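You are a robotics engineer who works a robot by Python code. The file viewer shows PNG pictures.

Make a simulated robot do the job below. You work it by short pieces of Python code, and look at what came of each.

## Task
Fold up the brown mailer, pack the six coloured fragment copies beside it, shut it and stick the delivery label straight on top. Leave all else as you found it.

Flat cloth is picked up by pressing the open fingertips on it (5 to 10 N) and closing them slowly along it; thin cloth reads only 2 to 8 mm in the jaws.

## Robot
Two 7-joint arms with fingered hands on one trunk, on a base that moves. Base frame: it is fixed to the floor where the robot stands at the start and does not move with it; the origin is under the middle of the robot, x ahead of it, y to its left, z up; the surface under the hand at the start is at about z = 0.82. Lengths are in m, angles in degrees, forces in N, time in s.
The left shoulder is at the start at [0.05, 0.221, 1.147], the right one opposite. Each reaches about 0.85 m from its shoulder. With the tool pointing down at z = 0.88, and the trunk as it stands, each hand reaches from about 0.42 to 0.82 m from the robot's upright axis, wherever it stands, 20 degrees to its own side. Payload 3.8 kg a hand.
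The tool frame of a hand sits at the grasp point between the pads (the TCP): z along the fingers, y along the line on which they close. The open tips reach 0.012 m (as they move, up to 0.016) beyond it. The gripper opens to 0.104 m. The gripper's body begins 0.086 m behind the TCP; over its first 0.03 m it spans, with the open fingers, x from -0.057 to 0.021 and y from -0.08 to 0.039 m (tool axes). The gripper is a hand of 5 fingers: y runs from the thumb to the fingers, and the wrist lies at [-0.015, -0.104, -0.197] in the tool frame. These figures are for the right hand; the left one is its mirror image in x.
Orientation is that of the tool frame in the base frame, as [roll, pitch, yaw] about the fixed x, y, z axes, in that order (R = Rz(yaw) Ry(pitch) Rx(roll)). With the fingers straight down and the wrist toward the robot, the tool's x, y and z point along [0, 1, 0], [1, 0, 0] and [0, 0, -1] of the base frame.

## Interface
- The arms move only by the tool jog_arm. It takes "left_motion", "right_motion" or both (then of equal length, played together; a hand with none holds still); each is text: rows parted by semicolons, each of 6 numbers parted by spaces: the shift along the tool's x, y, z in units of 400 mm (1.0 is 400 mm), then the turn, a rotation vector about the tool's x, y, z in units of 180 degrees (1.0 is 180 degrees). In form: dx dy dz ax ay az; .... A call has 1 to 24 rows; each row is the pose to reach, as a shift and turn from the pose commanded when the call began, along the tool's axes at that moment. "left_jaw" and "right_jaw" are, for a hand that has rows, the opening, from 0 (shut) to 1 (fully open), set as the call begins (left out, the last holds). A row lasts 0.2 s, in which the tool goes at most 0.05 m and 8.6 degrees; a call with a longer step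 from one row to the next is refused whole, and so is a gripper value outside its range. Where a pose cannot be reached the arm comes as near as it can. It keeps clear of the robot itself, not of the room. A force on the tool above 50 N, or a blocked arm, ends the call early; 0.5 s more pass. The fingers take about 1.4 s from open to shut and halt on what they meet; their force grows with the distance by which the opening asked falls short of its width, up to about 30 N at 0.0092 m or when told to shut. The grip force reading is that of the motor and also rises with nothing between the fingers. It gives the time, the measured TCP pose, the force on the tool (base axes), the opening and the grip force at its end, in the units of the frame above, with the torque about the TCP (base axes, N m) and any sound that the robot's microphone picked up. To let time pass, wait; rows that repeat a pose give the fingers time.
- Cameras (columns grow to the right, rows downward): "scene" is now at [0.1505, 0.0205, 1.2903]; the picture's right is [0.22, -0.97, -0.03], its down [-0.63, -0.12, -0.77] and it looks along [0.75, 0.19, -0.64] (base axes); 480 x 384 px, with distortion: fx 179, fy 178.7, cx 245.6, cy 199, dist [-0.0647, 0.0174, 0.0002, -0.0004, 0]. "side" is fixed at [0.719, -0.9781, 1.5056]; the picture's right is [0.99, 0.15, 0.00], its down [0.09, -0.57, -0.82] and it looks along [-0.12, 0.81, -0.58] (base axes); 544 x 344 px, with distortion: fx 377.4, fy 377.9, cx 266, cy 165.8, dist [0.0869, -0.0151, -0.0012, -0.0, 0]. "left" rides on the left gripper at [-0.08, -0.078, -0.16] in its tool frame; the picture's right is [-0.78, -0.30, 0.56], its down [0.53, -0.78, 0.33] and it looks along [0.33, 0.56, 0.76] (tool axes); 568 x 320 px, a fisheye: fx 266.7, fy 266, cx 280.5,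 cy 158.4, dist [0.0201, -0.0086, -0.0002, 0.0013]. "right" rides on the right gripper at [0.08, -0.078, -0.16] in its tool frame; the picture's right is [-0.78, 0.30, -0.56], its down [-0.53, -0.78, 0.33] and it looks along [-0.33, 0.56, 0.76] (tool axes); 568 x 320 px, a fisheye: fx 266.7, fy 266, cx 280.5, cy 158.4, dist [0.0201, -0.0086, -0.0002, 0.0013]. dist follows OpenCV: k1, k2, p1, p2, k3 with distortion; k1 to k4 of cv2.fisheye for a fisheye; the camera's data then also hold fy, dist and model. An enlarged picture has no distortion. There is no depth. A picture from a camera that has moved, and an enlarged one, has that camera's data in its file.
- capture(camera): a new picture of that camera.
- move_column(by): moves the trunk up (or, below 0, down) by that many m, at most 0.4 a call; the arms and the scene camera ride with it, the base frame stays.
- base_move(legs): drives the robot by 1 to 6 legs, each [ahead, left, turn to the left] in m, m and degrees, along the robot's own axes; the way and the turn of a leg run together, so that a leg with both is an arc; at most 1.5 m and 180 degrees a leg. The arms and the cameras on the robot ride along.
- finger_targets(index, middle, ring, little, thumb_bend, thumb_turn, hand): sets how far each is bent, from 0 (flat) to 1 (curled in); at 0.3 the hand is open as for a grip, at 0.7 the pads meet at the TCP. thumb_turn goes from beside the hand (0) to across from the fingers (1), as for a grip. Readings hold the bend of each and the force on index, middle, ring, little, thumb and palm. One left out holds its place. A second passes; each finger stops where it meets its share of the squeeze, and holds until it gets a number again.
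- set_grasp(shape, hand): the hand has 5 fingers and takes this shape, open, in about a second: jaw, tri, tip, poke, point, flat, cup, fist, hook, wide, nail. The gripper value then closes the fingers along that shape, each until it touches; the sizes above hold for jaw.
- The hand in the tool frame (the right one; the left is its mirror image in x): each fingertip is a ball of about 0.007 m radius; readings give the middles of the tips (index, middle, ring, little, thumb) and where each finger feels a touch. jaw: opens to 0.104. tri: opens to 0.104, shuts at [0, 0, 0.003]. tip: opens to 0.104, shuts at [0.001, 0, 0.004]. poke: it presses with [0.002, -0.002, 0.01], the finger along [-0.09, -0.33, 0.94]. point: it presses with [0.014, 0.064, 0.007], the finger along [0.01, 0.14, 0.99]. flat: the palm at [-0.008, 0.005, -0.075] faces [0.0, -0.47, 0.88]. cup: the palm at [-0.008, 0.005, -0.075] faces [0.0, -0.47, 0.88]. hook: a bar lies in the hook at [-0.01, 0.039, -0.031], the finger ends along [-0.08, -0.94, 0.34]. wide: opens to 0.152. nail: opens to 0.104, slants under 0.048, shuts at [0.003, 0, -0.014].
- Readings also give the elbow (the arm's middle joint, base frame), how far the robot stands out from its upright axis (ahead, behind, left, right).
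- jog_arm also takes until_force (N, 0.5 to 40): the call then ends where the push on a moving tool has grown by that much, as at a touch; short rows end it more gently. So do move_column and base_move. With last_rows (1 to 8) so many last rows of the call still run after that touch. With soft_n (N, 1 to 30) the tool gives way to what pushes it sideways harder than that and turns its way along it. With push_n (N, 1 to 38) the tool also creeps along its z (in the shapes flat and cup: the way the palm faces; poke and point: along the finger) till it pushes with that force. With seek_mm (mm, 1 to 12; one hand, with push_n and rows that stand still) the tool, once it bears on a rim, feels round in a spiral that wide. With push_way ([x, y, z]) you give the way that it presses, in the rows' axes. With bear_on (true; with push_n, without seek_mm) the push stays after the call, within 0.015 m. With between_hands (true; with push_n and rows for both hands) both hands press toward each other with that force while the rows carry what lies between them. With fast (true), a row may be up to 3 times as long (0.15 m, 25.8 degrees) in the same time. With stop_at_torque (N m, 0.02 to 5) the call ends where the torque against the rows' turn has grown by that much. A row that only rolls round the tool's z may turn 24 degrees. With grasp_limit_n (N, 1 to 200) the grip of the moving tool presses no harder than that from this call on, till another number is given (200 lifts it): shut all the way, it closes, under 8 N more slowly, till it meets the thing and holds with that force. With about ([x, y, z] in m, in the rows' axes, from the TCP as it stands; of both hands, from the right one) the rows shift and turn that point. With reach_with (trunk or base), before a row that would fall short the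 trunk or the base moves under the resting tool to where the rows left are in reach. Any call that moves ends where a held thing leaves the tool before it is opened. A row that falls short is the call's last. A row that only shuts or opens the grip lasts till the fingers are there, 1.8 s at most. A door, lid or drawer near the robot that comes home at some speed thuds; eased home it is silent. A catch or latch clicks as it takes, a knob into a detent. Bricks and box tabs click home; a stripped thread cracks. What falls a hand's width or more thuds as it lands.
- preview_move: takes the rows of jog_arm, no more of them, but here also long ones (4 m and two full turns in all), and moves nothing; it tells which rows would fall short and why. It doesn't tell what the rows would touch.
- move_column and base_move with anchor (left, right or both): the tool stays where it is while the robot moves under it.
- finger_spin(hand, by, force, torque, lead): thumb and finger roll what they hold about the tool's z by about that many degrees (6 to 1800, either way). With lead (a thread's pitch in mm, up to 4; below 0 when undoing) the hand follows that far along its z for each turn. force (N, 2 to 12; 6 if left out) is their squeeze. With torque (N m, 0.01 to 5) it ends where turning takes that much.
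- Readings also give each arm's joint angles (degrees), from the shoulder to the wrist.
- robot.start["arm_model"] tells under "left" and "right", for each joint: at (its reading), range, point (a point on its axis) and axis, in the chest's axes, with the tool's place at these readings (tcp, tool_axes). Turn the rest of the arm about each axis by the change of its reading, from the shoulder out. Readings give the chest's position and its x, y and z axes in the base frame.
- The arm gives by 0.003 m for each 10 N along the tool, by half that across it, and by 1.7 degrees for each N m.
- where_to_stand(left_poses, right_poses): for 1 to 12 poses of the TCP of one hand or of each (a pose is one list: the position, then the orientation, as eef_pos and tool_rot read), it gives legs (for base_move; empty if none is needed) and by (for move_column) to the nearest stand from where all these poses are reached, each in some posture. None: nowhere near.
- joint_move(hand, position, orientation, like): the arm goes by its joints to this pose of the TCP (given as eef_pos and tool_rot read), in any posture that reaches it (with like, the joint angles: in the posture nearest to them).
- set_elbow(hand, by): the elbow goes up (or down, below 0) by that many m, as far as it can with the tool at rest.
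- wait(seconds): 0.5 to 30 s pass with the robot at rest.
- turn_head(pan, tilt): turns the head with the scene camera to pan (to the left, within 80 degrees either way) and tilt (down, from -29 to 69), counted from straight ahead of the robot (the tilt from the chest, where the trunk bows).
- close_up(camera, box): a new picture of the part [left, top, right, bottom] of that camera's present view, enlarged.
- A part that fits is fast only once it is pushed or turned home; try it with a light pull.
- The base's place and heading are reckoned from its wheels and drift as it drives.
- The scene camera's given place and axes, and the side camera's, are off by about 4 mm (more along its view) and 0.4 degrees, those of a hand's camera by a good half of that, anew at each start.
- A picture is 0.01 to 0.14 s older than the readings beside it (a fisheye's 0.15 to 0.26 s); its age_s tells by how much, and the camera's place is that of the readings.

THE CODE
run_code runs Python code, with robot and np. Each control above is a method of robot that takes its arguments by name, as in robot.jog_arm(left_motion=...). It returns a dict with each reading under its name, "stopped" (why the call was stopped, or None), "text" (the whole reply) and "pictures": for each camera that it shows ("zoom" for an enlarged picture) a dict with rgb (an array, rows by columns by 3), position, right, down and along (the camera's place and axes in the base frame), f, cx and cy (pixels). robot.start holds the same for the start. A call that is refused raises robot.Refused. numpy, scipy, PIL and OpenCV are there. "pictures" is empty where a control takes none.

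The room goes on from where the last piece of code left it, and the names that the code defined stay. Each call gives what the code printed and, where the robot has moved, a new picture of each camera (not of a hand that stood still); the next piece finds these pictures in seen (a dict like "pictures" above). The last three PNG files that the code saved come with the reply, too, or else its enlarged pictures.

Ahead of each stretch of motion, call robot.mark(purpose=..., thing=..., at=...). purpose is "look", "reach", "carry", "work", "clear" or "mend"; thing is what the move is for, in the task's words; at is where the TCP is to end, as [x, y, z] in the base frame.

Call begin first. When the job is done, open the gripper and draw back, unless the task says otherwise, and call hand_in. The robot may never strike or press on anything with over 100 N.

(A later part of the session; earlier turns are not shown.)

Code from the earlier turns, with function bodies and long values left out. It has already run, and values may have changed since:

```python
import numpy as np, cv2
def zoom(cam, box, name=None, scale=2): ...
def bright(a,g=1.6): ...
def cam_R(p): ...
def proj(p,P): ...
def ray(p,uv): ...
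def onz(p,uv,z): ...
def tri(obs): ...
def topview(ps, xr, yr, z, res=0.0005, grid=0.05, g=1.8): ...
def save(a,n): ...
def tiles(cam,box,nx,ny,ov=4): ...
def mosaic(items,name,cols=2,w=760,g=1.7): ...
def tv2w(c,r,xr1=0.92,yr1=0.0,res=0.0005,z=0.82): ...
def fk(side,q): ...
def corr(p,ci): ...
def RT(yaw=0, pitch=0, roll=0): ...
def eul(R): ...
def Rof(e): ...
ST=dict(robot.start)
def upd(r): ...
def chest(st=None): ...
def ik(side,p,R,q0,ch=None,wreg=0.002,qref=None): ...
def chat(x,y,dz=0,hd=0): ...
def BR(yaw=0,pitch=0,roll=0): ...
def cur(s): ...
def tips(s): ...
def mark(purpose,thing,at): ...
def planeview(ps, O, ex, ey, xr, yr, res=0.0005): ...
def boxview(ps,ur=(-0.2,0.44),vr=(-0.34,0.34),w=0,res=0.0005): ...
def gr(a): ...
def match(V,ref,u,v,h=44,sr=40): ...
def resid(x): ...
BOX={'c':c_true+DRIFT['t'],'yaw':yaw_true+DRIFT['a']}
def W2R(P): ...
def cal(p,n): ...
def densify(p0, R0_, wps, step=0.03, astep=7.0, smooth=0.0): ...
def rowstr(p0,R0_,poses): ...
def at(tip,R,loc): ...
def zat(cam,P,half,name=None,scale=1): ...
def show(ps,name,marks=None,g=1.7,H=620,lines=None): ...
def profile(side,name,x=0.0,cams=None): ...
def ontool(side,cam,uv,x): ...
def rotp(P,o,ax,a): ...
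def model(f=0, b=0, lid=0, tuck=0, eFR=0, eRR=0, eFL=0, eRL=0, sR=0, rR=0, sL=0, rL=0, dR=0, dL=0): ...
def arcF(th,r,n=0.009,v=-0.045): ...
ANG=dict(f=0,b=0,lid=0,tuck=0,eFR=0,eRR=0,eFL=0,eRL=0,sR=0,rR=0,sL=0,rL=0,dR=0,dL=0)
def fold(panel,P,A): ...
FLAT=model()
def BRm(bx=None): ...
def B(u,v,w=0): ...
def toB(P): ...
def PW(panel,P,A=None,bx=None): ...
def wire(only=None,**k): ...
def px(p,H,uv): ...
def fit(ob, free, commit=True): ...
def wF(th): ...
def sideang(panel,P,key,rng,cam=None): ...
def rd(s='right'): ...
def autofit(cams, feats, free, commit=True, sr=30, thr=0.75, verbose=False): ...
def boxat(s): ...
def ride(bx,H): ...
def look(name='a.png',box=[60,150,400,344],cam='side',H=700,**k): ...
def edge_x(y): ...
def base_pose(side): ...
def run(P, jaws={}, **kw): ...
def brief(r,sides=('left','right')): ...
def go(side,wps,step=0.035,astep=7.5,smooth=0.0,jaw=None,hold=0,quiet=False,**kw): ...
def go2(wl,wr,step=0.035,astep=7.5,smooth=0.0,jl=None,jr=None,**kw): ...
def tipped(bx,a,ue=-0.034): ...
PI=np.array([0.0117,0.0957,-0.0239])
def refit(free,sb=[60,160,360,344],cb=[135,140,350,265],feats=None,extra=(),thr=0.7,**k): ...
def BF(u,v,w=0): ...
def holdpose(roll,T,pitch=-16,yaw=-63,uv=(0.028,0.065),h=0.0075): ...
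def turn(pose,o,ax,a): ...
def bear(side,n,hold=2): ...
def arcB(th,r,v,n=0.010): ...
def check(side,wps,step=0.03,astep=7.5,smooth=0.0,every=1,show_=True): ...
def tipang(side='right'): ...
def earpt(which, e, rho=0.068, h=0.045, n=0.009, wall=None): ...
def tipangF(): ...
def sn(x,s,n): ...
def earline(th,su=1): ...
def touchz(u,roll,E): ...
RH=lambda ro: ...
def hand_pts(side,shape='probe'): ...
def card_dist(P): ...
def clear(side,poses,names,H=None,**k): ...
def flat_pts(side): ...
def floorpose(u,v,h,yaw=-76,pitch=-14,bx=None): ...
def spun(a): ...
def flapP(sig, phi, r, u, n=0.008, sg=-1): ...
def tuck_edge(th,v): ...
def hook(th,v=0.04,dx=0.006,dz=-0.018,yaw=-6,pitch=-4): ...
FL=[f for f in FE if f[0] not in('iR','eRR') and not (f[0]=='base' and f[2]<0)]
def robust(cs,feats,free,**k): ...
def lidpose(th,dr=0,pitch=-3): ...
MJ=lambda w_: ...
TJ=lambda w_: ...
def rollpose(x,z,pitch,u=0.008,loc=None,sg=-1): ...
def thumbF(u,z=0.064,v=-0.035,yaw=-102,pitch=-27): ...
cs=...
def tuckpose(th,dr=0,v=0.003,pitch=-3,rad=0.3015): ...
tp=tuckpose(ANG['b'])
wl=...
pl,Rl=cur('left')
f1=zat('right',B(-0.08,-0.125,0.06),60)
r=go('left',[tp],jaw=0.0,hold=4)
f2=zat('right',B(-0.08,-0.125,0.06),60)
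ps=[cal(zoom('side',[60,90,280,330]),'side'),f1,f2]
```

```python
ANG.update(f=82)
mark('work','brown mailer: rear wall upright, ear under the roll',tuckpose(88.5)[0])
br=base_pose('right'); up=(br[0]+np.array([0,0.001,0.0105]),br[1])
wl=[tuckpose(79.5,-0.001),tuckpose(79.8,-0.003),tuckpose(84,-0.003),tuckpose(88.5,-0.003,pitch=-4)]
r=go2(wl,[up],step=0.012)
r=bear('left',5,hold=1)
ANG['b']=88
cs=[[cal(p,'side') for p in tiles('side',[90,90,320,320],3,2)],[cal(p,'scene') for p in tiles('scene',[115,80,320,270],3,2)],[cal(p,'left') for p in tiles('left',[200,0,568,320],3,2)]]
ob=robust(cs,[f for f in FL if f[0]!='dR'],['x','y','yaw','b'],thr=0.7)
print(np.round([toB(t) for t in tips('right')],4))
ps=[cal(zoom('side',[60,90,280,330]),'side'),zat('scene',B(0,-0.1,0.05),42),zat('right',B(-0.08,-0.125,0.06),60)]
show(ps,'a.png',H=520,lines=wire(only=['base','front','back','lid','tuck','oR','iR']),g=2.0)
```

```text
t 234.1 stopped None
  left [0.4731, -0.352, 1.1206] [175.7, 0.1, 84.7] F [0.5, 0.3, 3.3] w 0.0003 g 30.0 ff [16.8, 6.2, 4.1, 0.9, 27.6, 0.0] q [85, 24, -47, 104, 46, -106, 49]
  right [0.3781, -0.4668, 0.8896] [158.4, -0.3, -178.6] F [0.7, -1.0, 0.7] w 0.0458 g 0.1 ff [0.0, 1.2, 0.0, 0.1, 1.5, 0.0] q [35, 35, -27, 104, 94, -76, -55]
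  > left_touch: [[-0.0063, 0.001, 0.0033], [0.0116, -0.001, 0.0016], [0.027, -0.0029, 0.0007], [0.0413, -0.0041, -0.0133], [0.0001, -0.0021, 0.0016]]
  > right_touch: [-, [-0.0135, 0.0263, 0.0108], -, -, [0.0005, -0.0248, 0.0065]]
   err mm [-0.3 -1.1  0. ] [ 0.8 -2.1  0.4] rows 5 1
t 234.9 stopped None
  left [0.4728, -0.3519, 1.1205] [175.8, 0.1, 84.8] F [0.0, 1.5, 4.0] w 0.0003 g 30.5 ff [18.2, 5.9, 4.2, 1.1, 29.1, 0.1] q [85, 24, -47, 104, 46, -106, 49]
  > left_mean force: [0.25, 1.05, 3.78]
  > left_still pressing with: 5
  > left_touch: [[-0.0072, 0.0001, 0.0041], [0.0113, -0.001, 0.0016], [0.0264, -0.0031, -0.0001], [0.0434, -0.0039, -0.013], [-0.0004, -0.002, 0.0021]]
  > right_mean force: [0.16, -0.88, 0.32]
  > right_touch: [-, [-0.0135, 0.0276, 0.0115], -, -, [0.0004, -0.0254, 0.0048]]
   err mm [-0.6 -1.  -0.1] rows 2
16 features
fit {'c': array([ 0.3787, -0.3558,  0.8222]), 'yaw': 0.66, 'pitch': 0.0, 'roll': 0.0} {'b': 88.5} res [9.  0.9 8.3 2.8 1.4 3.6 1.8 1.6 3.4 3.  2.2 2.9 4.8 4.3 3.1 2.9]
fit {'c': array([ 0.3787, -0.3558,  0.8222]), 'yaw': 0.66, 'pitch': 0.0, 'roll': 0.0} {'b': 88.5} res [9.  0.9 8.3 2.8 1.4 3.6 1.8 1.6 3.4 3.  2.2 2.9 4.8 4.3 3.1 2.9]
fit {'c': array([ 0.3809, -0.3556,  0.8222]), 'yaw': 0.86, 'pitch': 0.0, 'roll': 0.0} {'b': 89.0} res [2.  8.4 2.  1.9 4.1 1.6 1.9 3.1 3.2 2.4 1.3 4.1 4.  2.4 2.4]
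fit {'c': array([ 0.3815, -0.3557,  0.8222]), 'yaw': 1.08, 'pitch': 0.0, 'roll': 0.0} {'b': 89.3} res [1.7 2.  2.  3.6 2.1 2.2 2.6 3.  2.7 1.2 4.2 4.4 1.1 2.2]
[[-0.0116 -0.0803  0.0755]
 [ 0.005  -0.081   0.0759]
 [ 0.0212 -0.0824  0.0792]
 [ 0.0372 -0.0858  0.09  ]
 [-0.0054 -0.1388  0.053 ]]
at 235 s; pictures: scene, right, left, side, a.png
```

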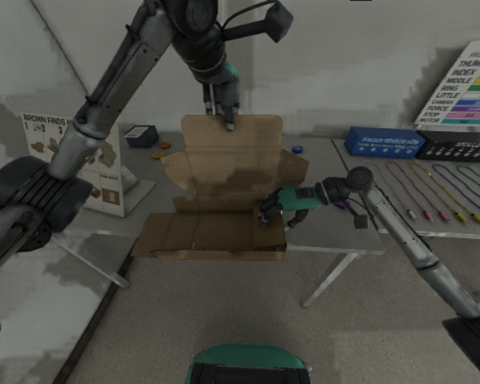

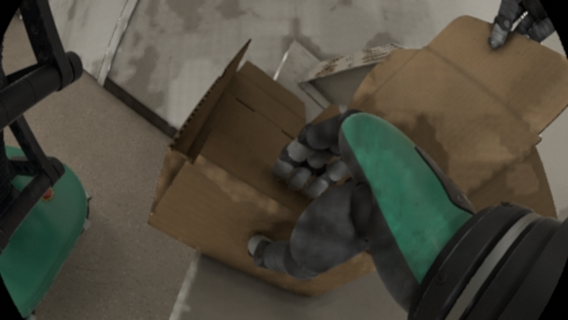

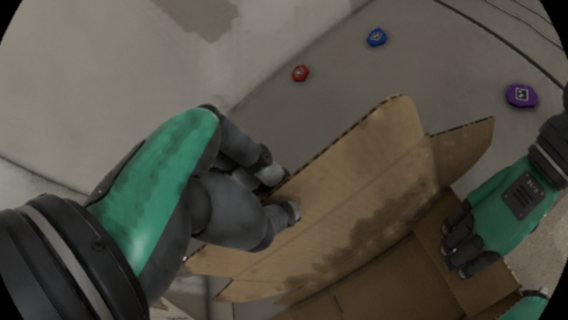

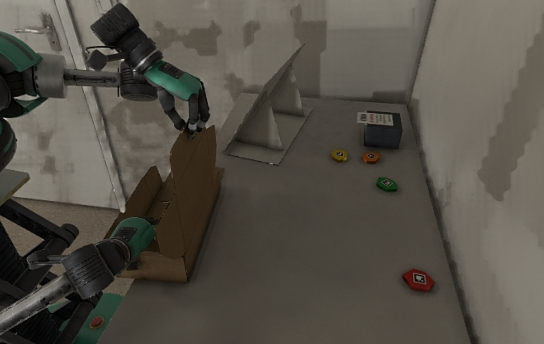

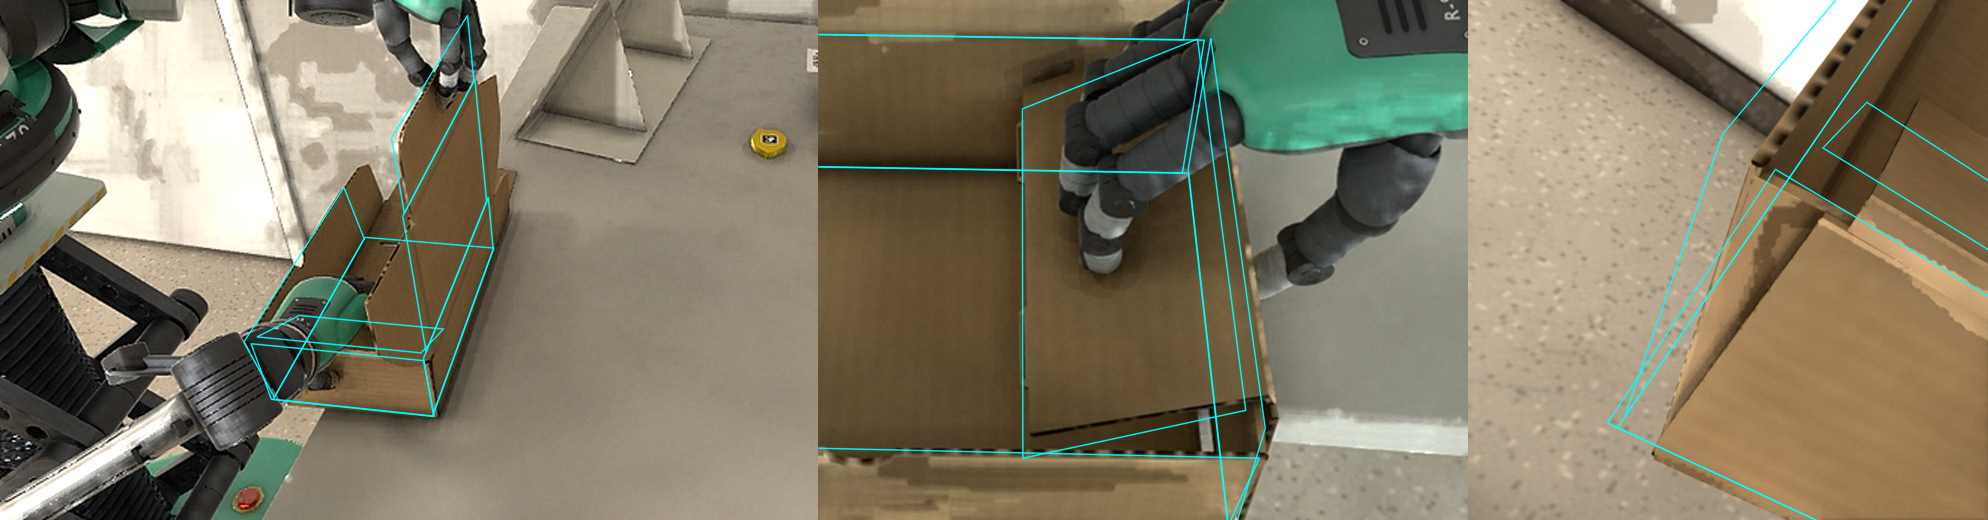

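```python
BOX['c']=np.array([0.3838,-0.3567,0.8222]); BOX['yaw']=1.3
A2=[rollpose(0.0505,0.066,-21.5,u=0.003),rollpose(0.0517,0.055,-18.5,u=0.003),rollpose(0.0535,0.045,-13.5,u=0.003)]
mark('work','brown mailer: roll the right inner wall in',B(0,-0.125,0.035))
r=go('right',A2,step=0.006,astep=3,until_force=9); brief(r,('left',))
print(np.round([toB(t) for t in tips('right')],4))
ps=[zat('scene',B(0,-0.1,0.05),42),zat('left',B(0,-0.11,0.04),50),zat('right',B(-0.08,-0.125,0.06),60)]
show(ps,'a.png',H=520,g=2.0)
```

```text
t 236.5 stopped None
  right [0.3782, -0.461, 0.8694] [166.2, 0.5, -179.0] F [-0.2, -0.9, 8.7] w 0.0474 g 0.1 ff [2.3, 4.2, 0.0, 0.0, 2.9, 0.0] q [38, 35, -32, 105, 86, -77, -51]
  > left_still pressing with: 5
  > left_touch: [[-0.0066, 0.0018, 0.0045], [0.0098, -0.0008, 0.0025], [0.0264, -0.0013, -0.0002], [0.0429, -0.0042, -0.0126], [0.0003, -0.0018, 0.0018]]
  > right_touch: [[0.0055, 0.0256, 0.0074], [-0.0126, 0.0275, 0.0099], -, -, [0.0003, -0.0255, 0.0046]]
   err mm [-0.   2.6  6.1] rows 5
t 236.5 stopped None
  left [0.4716, -0.3514, 1.1199] [175.7, 0.1, 84.8] F [-0.1, 1.0, 6.0] w 0.0003 g 29.7 ff [18.3, 4.9, 5.0, 1.4, 29.0, 0.0] q [85, 24, -47, 104, 46, -106, 49]
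  > left_still pressing with: 5
  > left_touch: [[-0.0066, 0.0018, 0.0045], [0.0098, -0.0008, 0.0025], [0.0264, -0.0013, -0.0002], [0.0429, -0.0042, -0.0126], [0.0003, -0.0018, 0.0018]]
  > right_touch: [[0.0055, 0.0256, 0.0074], [-0.0126, 0.0275, 0.0099], -, -, [0.0003, -0.0255, 0.0046]]
[[-0.0137 -0.0726  0.051 ]
 [ 0.0036 -0.0737  0.0507]
 [ 0.0189 -0.0745  0.0555]
 [ 0.0347 -0.0765  0.0668]
 [-0.0079 -0.1346  0.0366]]
at 237 s; pictures: scene, right, side, a.png
```

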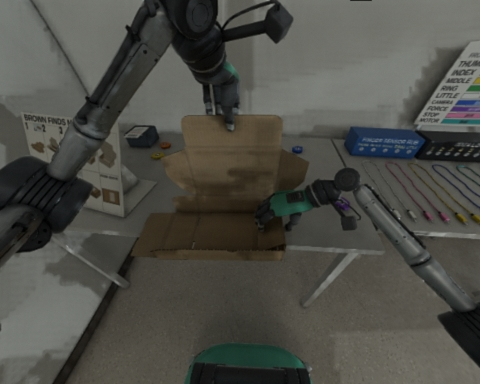

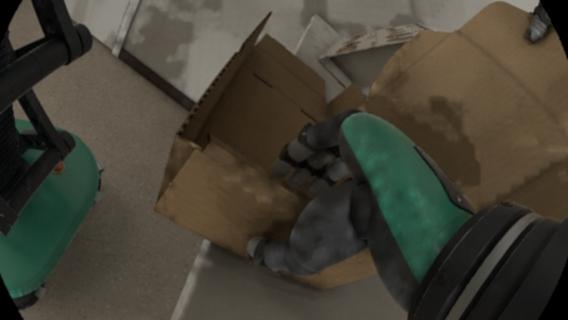

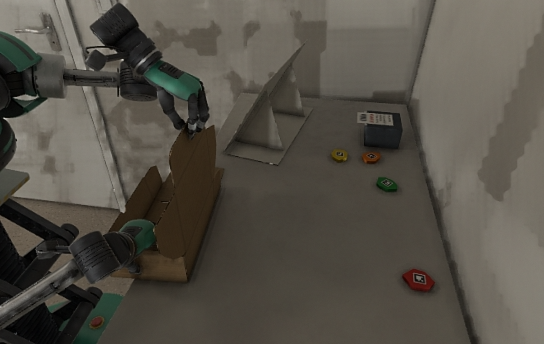

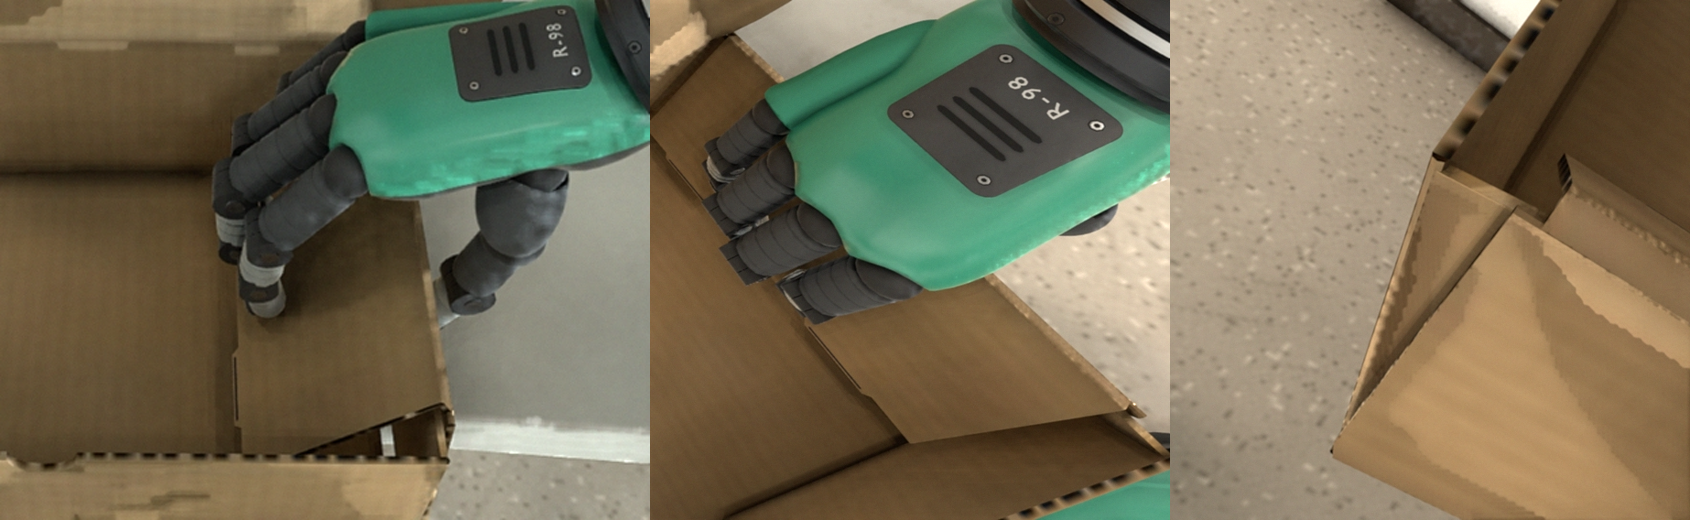

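```python
ps=[zat('scene',B(-0.08,-0.122,0.07),14),zat('left',B(-0.075,-0.122,0.07),24),zat('right',B(-0.08,-0.125,0.08),26)]
show(ps,'a.png',H=600,g=2.3)
ps=[zat('scene',B(0.08,-0.122,0.07),16),zat('left',B(0.07,-0.122,0.07),24),zat('side',B(0.07,-0.125,0.06),16)]
show(ps,'b.png',H=520,g=2.3)
```

```text
at 237 s; pictures: a.png, b.png
```

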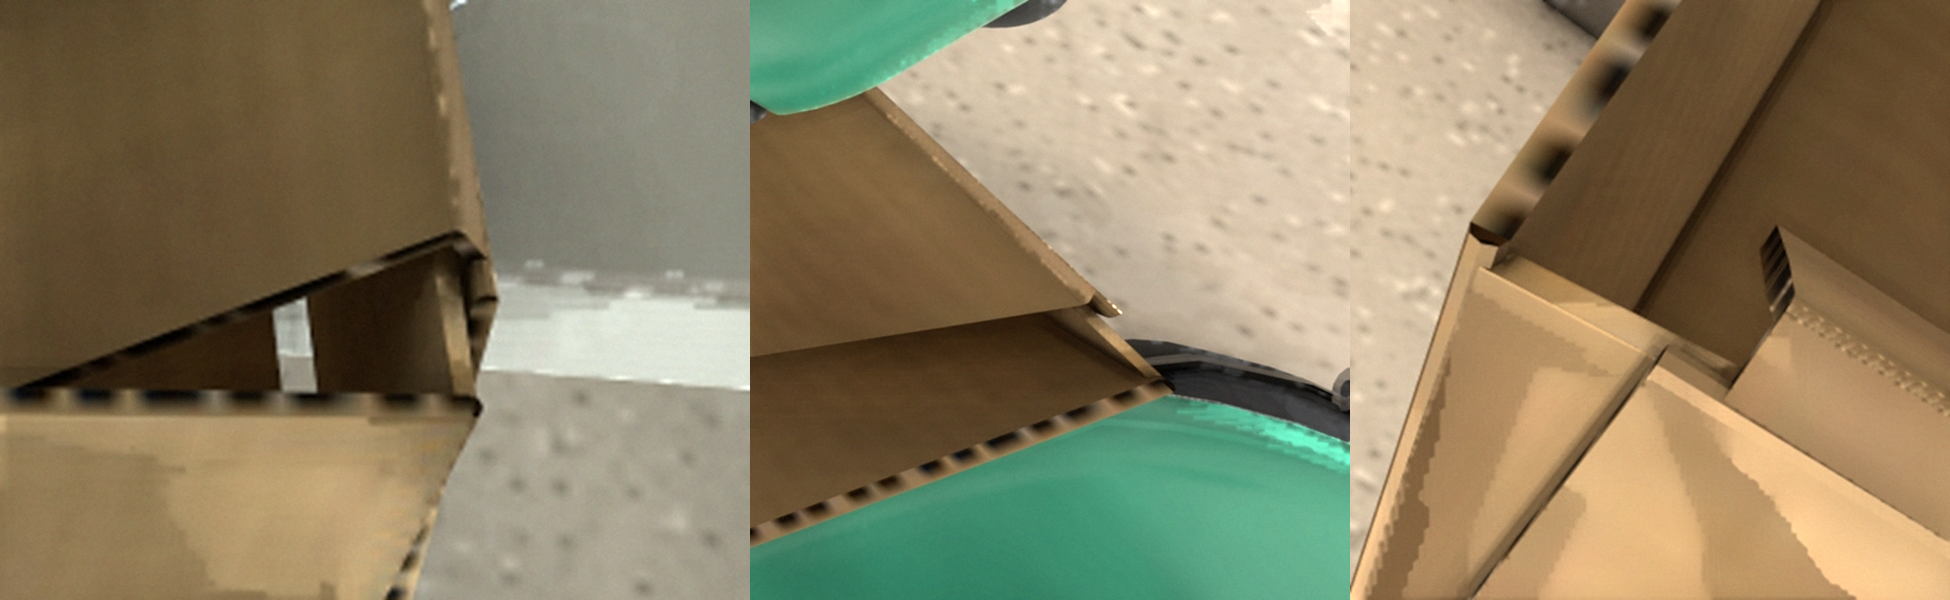

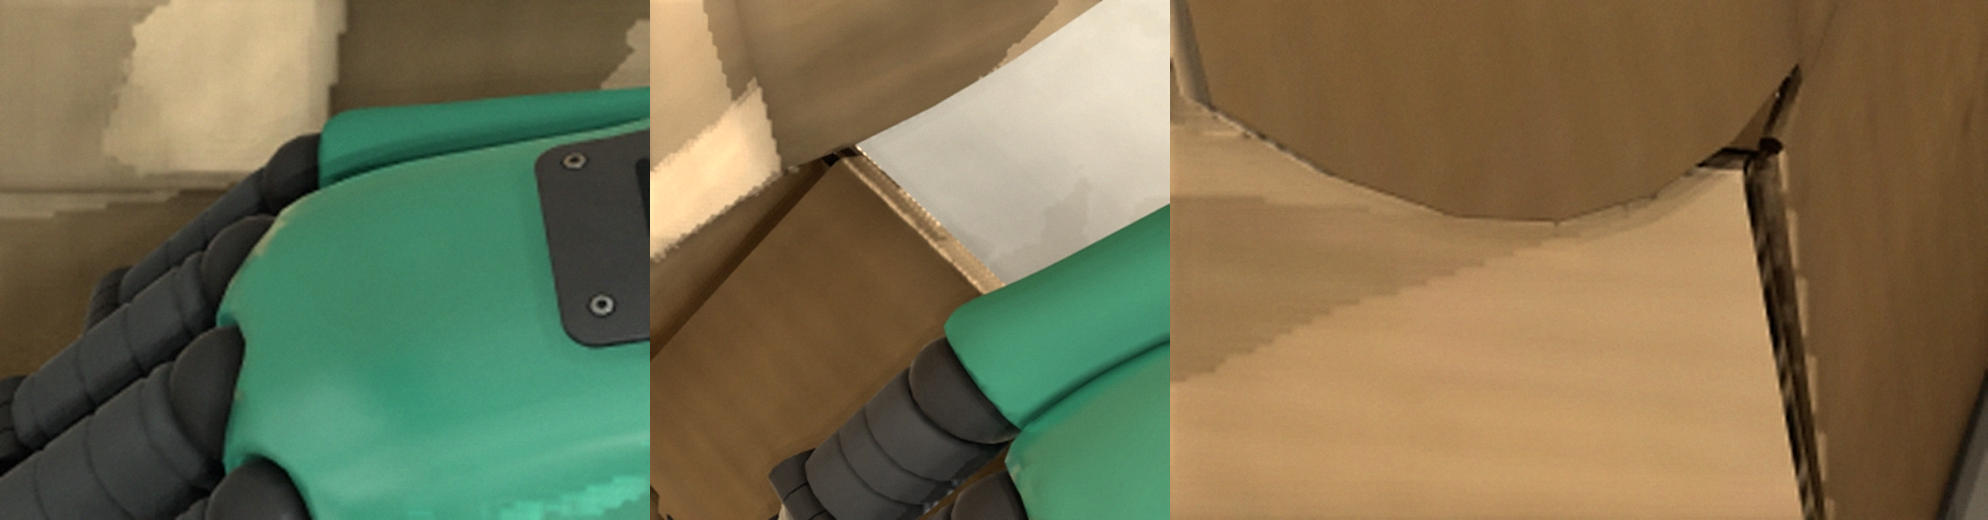

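```python
pr,Rr=base_pose('right')
Tw=B(-0.008,-0.1368,0.034)
def gripT(w_,pitch,Tw=Tw): return at(Tw,BR(90,pitch),TJ(w_))
r=go('right',[gripT(0.040,-13),gripT(0.033,-11)],step=0.004,jaw=0.033/0.104,hold=3,grasp_limit_n=16); brief(r,('left',))
print(np.round([toB(t) for t in tips('right')],4))
ps=[zat('scene',B(0,-0.1,0.05),42),zat('left',B(0,-0.11,0.04),50),zat('right',B(-0.08,-0.125,0.06),50)]
show(ps,'a.png',H=520,g=2.0)
```

```text
t 237.6 stopped None
  right [0.3775, -0.4656, 0.8683] [168.1, 0.7, -178.9] F [0.0, 4.6, 6.6] w 0.0458 g 5.6 ff [5.4, 3.8, 0.9, 0.1, 2.1, 0.0] q [39, 35, -33, 105, 85, -78, -50]
  > left_mean force: [0.21, -0.34, 4.34]
  > left_still pressing with: 5
  > left_touch: [[-0.0065, 0.001, 0.0039], [0.0104, -0.0009, 0.003], [0.0257, -0.0035, -0.001], [0.0418, -0.0037, -0.0129], [0.0005, -0.003, 0.002]]
  > right_mean force: [0.74, 4.48, 7.1]
  > right_touch: [[0.0057, 0.0283, 0.0072], [-0.013, 0.0291, 0.0095], [-0.0273, 0.0246, 0.0038], -, [-0.0001, -0.023, 0.0041]]
   err mm [-0.9  5.   4.6] rows 5
t 237.6 stopped None
  left [0.4718, -0.3512, 1.1201] [175.7, 0.2, 84.8] F [-0.9, 0.2, 5.1] w 0.0003 g 29.9 ff [19.0, 5.0, 4.1, 1.0, 28.8, 0.0] q [85, 24, -47, 104, 46, -106, 49]
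  > left_mean force: [0.21, -0.34, 4.34]
  > left_still pressing with: 5
  > left_touch: [[-0.0065, 0.001, 0.0039], [0.0104, -0.0009, 0.003], [0.0257, -0.0035, -0.001], [0.0418, -0.0037, -0.0129], [0.0005, -0.003, 0.002]]
  > right_mean force: [0.74, 4.48, 7.1]
  > right_touch: [[0.0057, 0.0283, 0.0072], [-0.013, 0.0291, 0.0095], [-0.0273, 0.0246, 0.0038], -, [-0.0001, -0.023, 0.0041]]
[[-0.0146 -0.0771  0.0488]
 [ 0.0026 -0.0768  0.0493]
 [ 0.0182 -0.0793  0.0522]
 [ 0.0343 -0.0835  0.0635]
 [-0.0086 -0.1369  0.0366]]
at 238 s; pictures: scene, right, side, a.png
```

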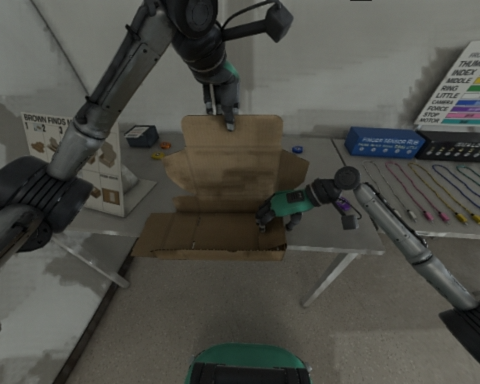

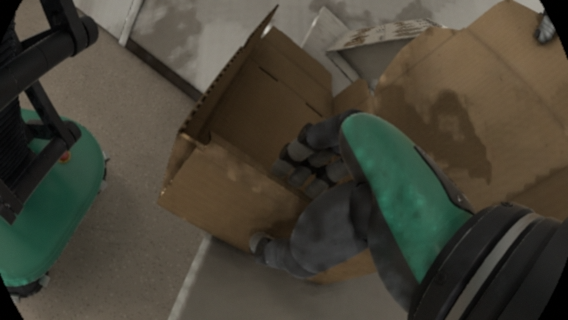

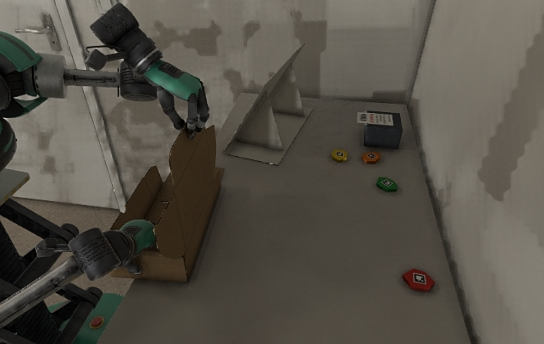

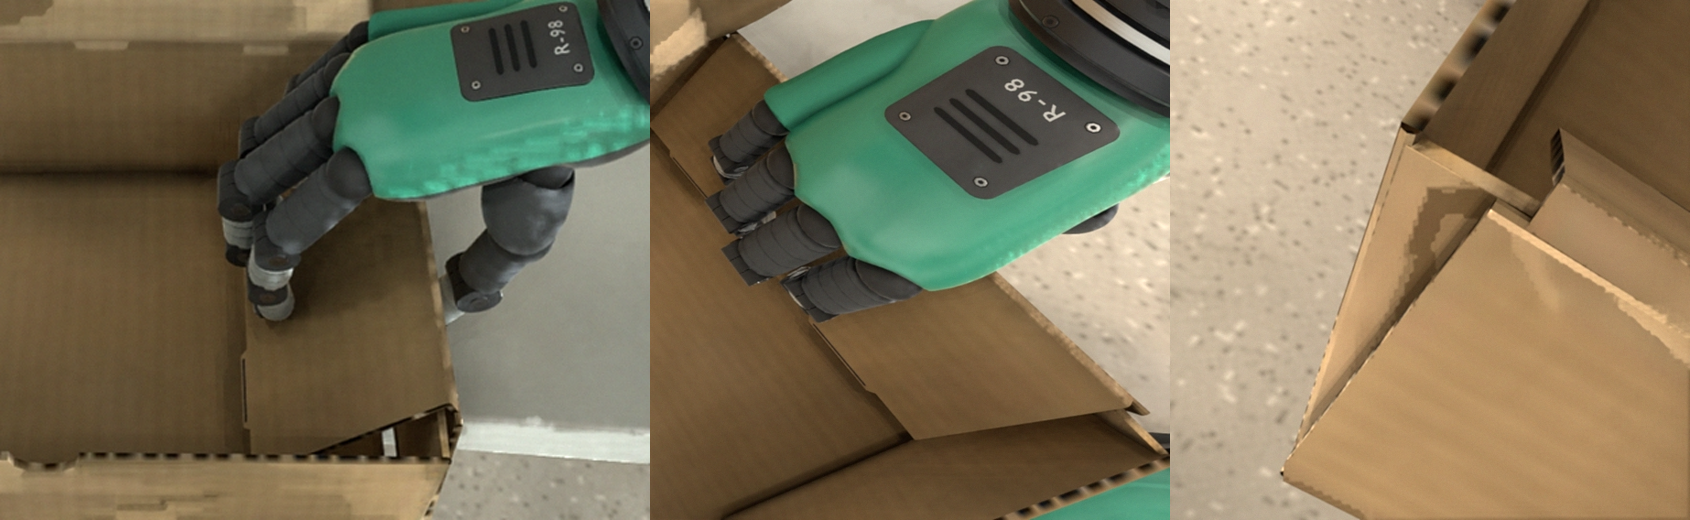

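```python
c=robot.capture(camera='right'); print(c['text'][:1500])
ps=[zat('scene',B(0,-0.1,0.05),42),zat('left',B(0,-0.11,0.04),50),zat('right',B(-0.08,-0.125,0.06),50)]
show(ps,'a.png',H=520,g=2.0)
print(ST['right_bend'])
```

```text
taken
[0.51, 0.51, 0.53, 0.56, 0.54, 1.0]
at 238 s; pictures: a.png
```

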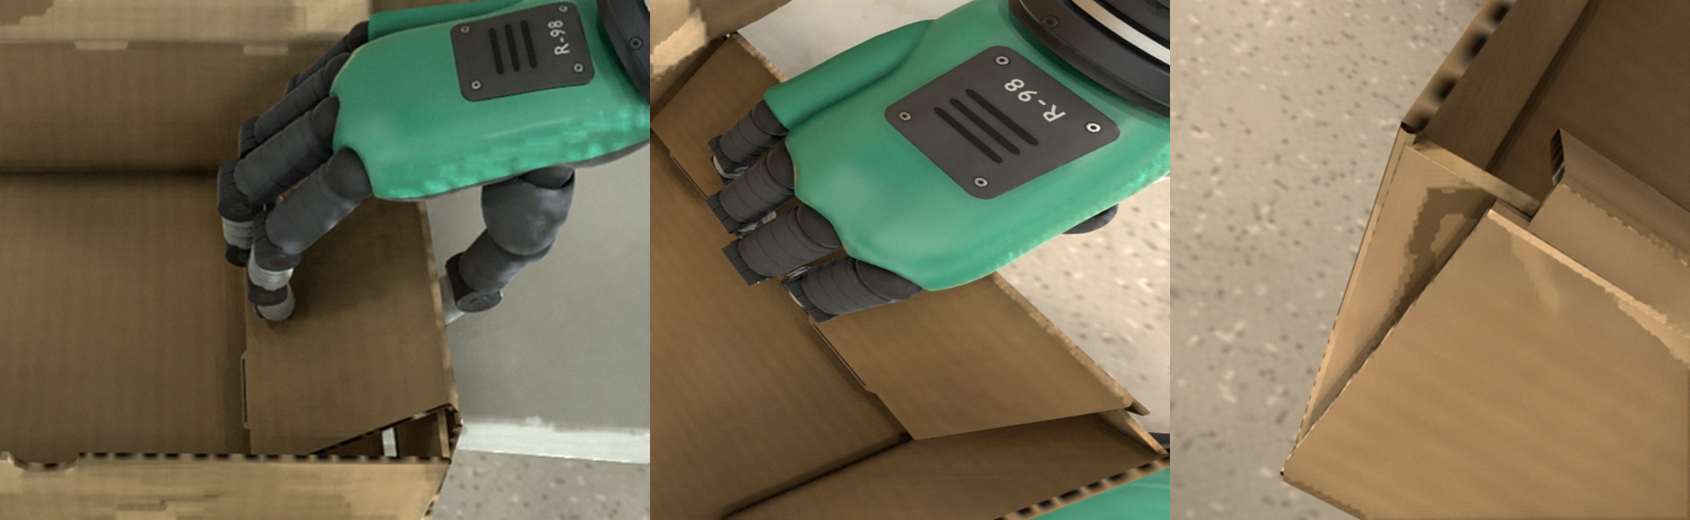

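```python
r=upd(robot.wait(seconds=2.0)); brief(r)
print(np.round([toB(t) for t in tips('right')],4))
ps=[zat('scene',B(0,-0.1,0.05),42),zat('left',B(0,-0.11,0.04),50),zat('right',B(-0.08,-0.125,0.06),50)]
show(ps,'a.png',H=520,g=2.0)
```

```text
t 239.6 stopped None
  left [0.4717, -0.3512, 1.1201] [175.7, 0.2, 84.8] F [0.9, -0.9, 5.0] w 0.0003 g 30.6 ff [19.0, 4.9, 4.2, 1.1, 28.9, 0.0] q [85, 24, -47, 104, 46, -106, 49]
  right [0.3774, -0.4657, 0.8682] [168.1, 0.7, -178.9] F [0.9, 3.8, 6.4] w 0.0464 g 4.6 ff [5.3, 4.2, 1.1, 0.1, 2.2, 0.0] q [39, 35, -33, 105, 85, -78, -50]
  > left_mean force: [0.22, -0.28, 5.48]
  > left_still pressing with: 5
  > left_touch: [[-0.0062, 0.0009, 0.0038], [0.0102, -0.0006, 0.003], [0.0258, -0.0032, -0.0012], [0.0422, -0.0044, -0.0136], [-0.0005, -0.0035, 0.0023]]
  > right_mean force: [0.72, 4.29, 7.39]
  > right_touch: [[0.0061, 0.0264, 0.0071], [-0.0127, 0.0286, 0.0102], [-0.027, 0.025, 0.0033], -, [-0.0004, -0.022, 0.0041]]
[[-0.0147 -0.0772  0.0487]
 [ 0.0025 -0.0769  0.0492]
 [ 0.0181 -0.0794  0.0521]
 [ 0.0342 -0.0836  0.0634]
 [-0.0087 -0.137   0.0365]]
at 240 s; pictures: scene, side, a.png
```

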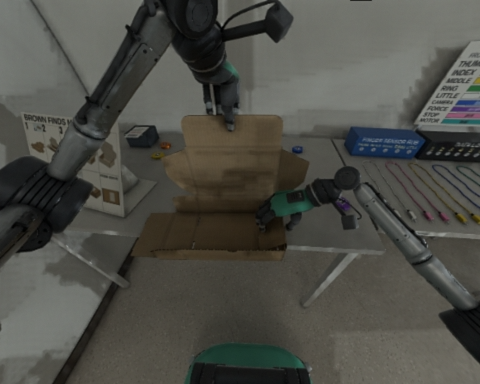

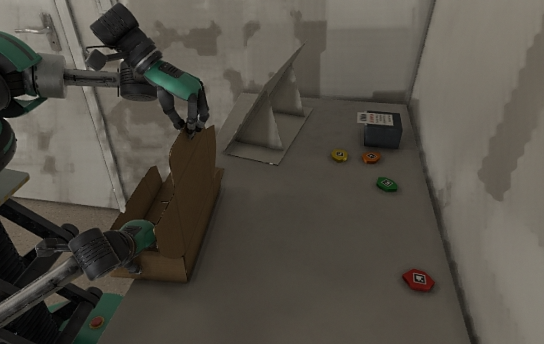

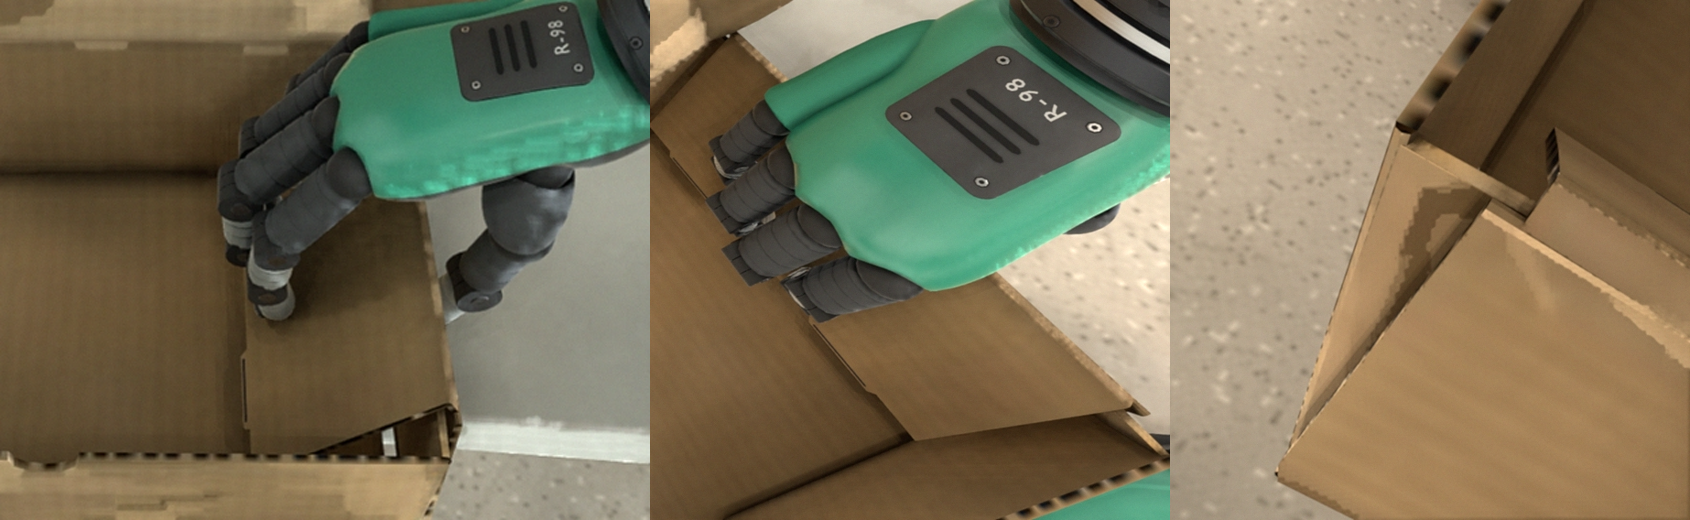

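```python
pA=zat('right',B(-0.078,-0.125,0.083),20); pB=zat('scene',B(-0.078,-0.122,0.08),10); pC=zat('left',B(-0.075,-0.122,0.08),16)
show([pA,pB,pC],'a.png',H=640,g=2.3)
print([p['rgb'].shape for p in (pA,pB,pC)])
```

```text
[(568, 568, 3), (384, 480, 3), (568, 568, 3)]
at 240 s; pictures: none, as the robot has not moved
```

View /workdir/runs/start0/a.png

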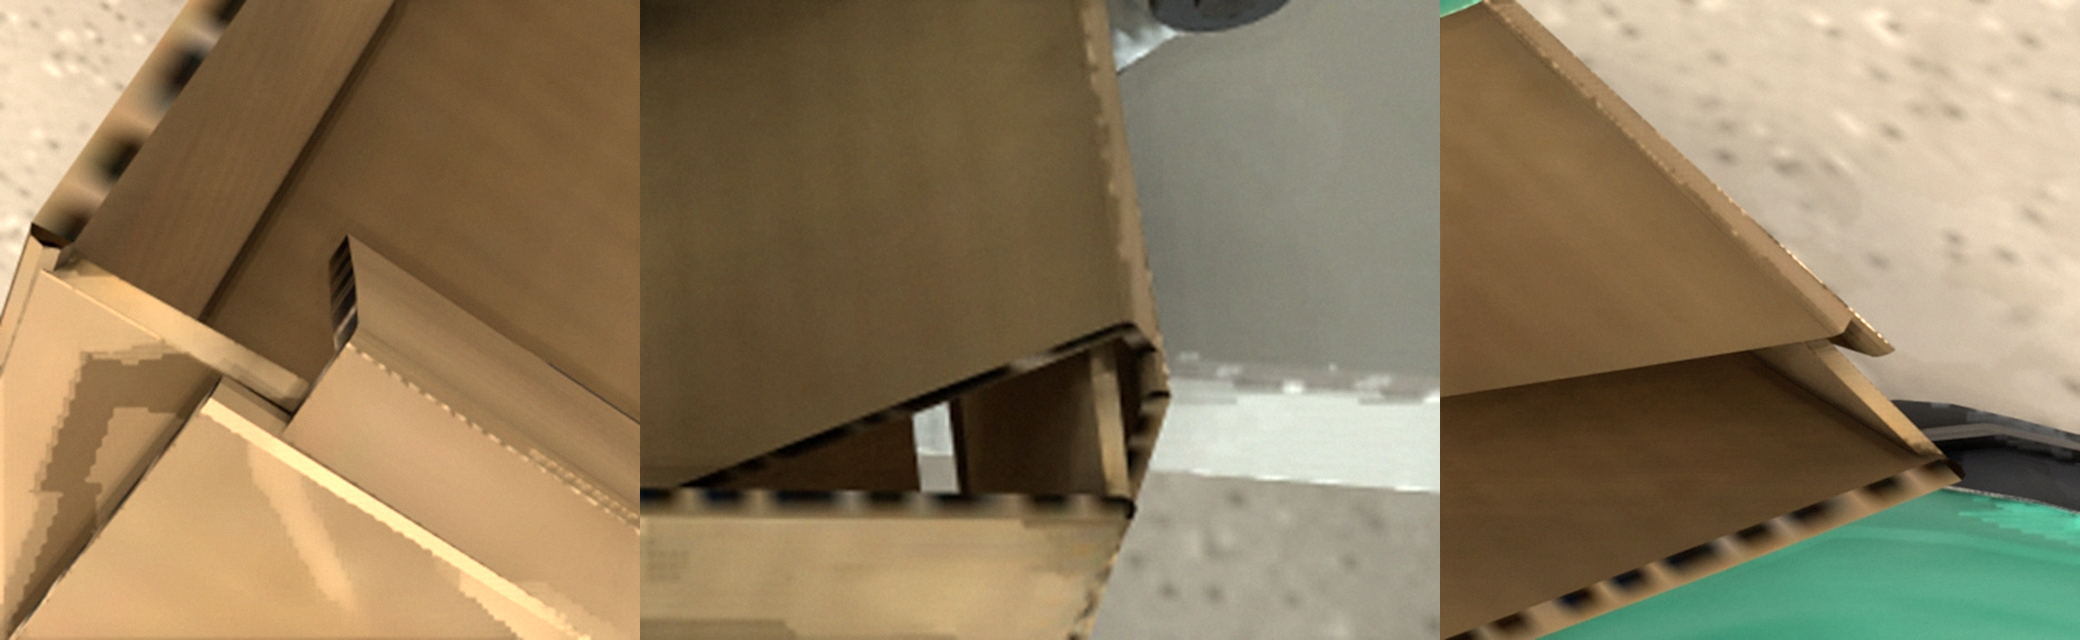

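```python
MF=np.array([-0.011,0.0305,0.0035]); TT=np.array([0,-0.0300,0.0037])
def corner(u,x,z,hd,pitch=-13): return at(B(u,-0.129+x,z),BR(hd,pitch),MF)
S0=corner(0.002,0.0525,0.057,90)
SL=[corner(-0.022,0.052,0.057,98),corner(-0.046,0.0515,0.057,106),corner(-0.069,0.051,0.057,113)]
o=check('right',[S0]+SL); print(np.round([x[0] for x in o]))
for p_,R_ in [S0]+SL:
    print('thumb',np.round(toB(p_+R_@TT),4),'idx0',np.round(toB(p_+R_@PI),4),'idx.2',np.round(toB(p_+R_@np.array([0.008,0.073,-0.004])),4),'wrist',np.round(toB(p_+R_@np.array([-0.015,-0.104,-0.197])),3))
print(np.round(toB(PW('dR',np.array(FLAT['dR'])[:,:2],dict(ANG,b=89,dR=14))),3))
```

```text
right 4 rows; max err 0.0 0.0 qmin [ 39.  35. -35. 105.  88. -91. -65.] qmax [ 40.  35. -33. 105.  96. -80. -53.]
  preview: every row is in reach | right fingertips at the last pose, as now bent (base frame): [[0.3, -0.44, 0.879], [0.316, -0.433, 0.879], [0.331, -0.429, 0.883], [0.348, -0.426, 0.894], [0.33, -0.491, 0.867]]
[[ 39.  35. -33. 105.  88. -80. -53.]
 [ 40.  35. -33. 105.  91. -84. -57.]
 [ 40.  35. -34. 105.  94. -88. -61.]
 [ 40.  35. -35. 105.  96. -91. -65.]]
thumb [-0.009  -0.1354  0.0432] idx0 [-0.0207 -0.0191  0.0984] idx.2 [-0.017  -0.0368  0.0739] wrist [ 0.006 -0.253  0.222]
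thumb [-0.0247 -0.1369  0.0432] idx0 [-0.0525 -0.0234  0.0984] idx.2 [-0.0463 -0.0403  0.0739] wrist [ 0.006 -0.251  0.222]
thumb [-0.0403 -0.1372  0.0432] idx0 [-0.0836 -0.0286  0.0984] idx.2 [-0.0752 -0.0446  0.0739] wrist [ 0.006 -0.246  0.222]
thumb [-0.0561 -0.1365  0.0432] idx0 [-0.1123 -0.0341  0.0984] idx.2 [-0.102  -0.0489  0.0739] wrist [ 0.004 -0.239  0.222]
[[ 0.085 -0.118  0.084]
 [ 0.082 -0.133  0.088]
 [ 0.078 -0.15   0.1  ]
 [ 0.074 -0.166  0.116]
 [ 0.069 -0.188  0.155]
 [ 0.07  -0.188  0.216]
 [ 0.088 -0.118  0.241]]
at 240 s; pictures: scene, side
```

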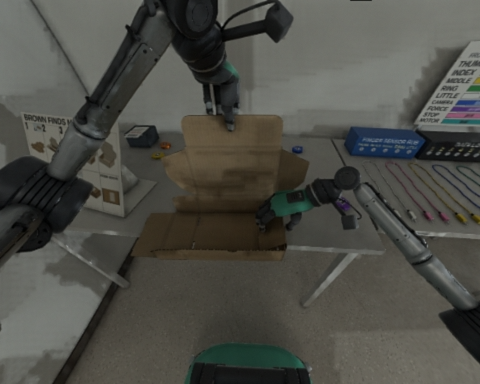

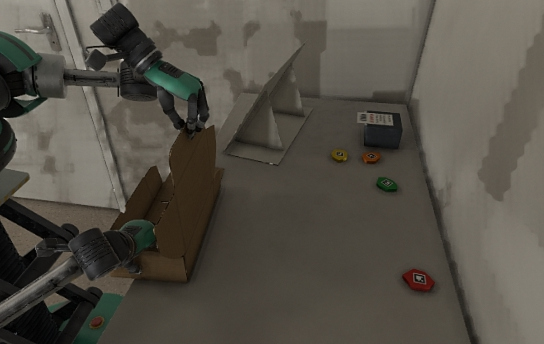

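```python
mark('work','brown mailer: front wall upright and right roll',SL[-1][0])
r=bear('left',8,hold=0)
r=upd(robot.finger_targets(index=0,middle=0.51,ring=0.50,little=0.45,thumb_bend=0.53,hand='right')); brief(r,('right',))
S0=corner(0.002,0.0525,0.058,90)
r=go('right',[S0]+SL,step=0.012,astep=4); brief(r,('left',))
print(np.round([toB(t) for t in tips('right')],4), ST['right_fingertips'], ST['right_bend'])
ps=[zat('scene',B(-0.04,-0.1,0.05),42),zat('left',B(-0.04,-0.10,0.04),50),zat('right',B(-0.08,-0.09,0.06),80)]
show(ps,'a.png',H=520,g=2.0)
```

```text
t 240.0 stopped None
  left [0.4717, -0.3513, 1.1201] [175.7, 0.2, 84.8] F [0.4, -0.8, 5.6] w 0.0003 g 30.7 ff [20.2, 4.4, 3.9, 1.1, 29.3, 0.1] q [85, 24, -47, 104, 46, -106, 49]
  > left_still pressing with: 8
  > left_touch: [[-0.0066, 0.0002, 0.0039], [0.0102, -0.0011, 0.0034], [0.026, -0.0026, -0.0014], [0.042, -0.0035, -0.0139], [0.0001, -0.0029, 0.0014]]
  > right_touch: [[0.0062, 0.0267, 0.0064], [-0.0133, 0.0286, 0.0099], [-0.027, 0.0254, 0.0037], -, [0.0, -0.0223, 0.0035]]
   err mm [ 0.3 -0.4  3. ] rows 1
t 241.3 stopped None
  right [0.3775, -0.4653, 0.8683] [168.4, 0.8, -178.9] F [1.7, 4.7, 5.5] w 0.0794 g 4.0 ff [0.0, 7.4, 0.0, 0.0, 0.2, 0.1] q [39, 35, -33, 105, 85, -78, -50]
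  > left_mean force: [0.17, -0.19, 7.05]
  > left_still pressing with: 8
  > left_touch: [[-0.0068, 0.0014, 0.0031], [0.0101, -0.0016, 0.0023], [0.0263, -0.0034, -0.0008], [0.042, -0.0042, -0.0131], [-0.0003, -0.0029, 0.0024]]
  > right_mean force: [0.94, 3.31, 6.5]
  > right_touch: [-, [-0.0123, 0.0305, 0.0103], -, -, -]
t 243.2 stopped None
  right [0.3183, -0.4664, 0.8763] [166.9, 0.4, -156.1] F [2.8, -1.7, 1.7] w 0.1025 g 2.2 ff [0.1, 1.8, 0.1, 0.0, 2.4, 0.0] q [40, 35, -35, 106, 95, -90, -64]
  > left_still pressing with: 8
  > left_touch: [[-0.007, 0.0008, 0.0036], [0.0101, -0.0009, 0.0033], [0.0255, -0.003, -0.0006], [0.0414, -0.0034, -0.0136], [0.0001, -0.0027, 0.0014]]
  > right_touch: [-, [-0.0063, 0.0244, 0.011], -, -, [-0.0017, -0.0246, 0.0047]]
   err mm [-0.8  2.2  0.6] rows 7
t 243.2 stopped None
  left [0.4721, -0.3517, 1.1206] [175.7, 0.2, 84.8] F [0.9, 0.7, 7.8] w 0.0003 g 29.3 ff [20.0, 4.5, 4.3, 1.6, 29.9, 0.1] q [85, 24, -47, 104, 46, -106, 49]
  > left_still pressing with: 8
  > left_touch: [[-0.007, 0.0008, 0.0036], [0.0101, -0.0009, 0.0033], [0.0255, -0.003, -0.0006], [0.0414, -0.0034, -0.0136], [0.0001, -0.0027, 0.0014]]
  > right_touch: [-, [-0.0063, 0.0244, 0.011], -, -, [-0.0017, -0.0246, 0.0047]]
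[[-0.1091 -0.0367  0.0878]
 [-0.0679 -0.0797  0.057 ]
 [-0.0549 -0.0688  0.0618]
 [-0.044  -0.0575  0.0751]
 [-0.0586 -0.134   0.0436]] [[0.0103, 0.0873, -0.0144], [-0.011, 0.0262, 0.0032], [-0.0273, 0.0322, -0.0002], [-0.0417, 0.0413, -0.0117], [0.0013, -0.0291, 0.004]] [0.08, 0.56, 0.51, 0.45, 0.46, 1.0]
at 243 s; pictures: scene, right, side, a.png
```

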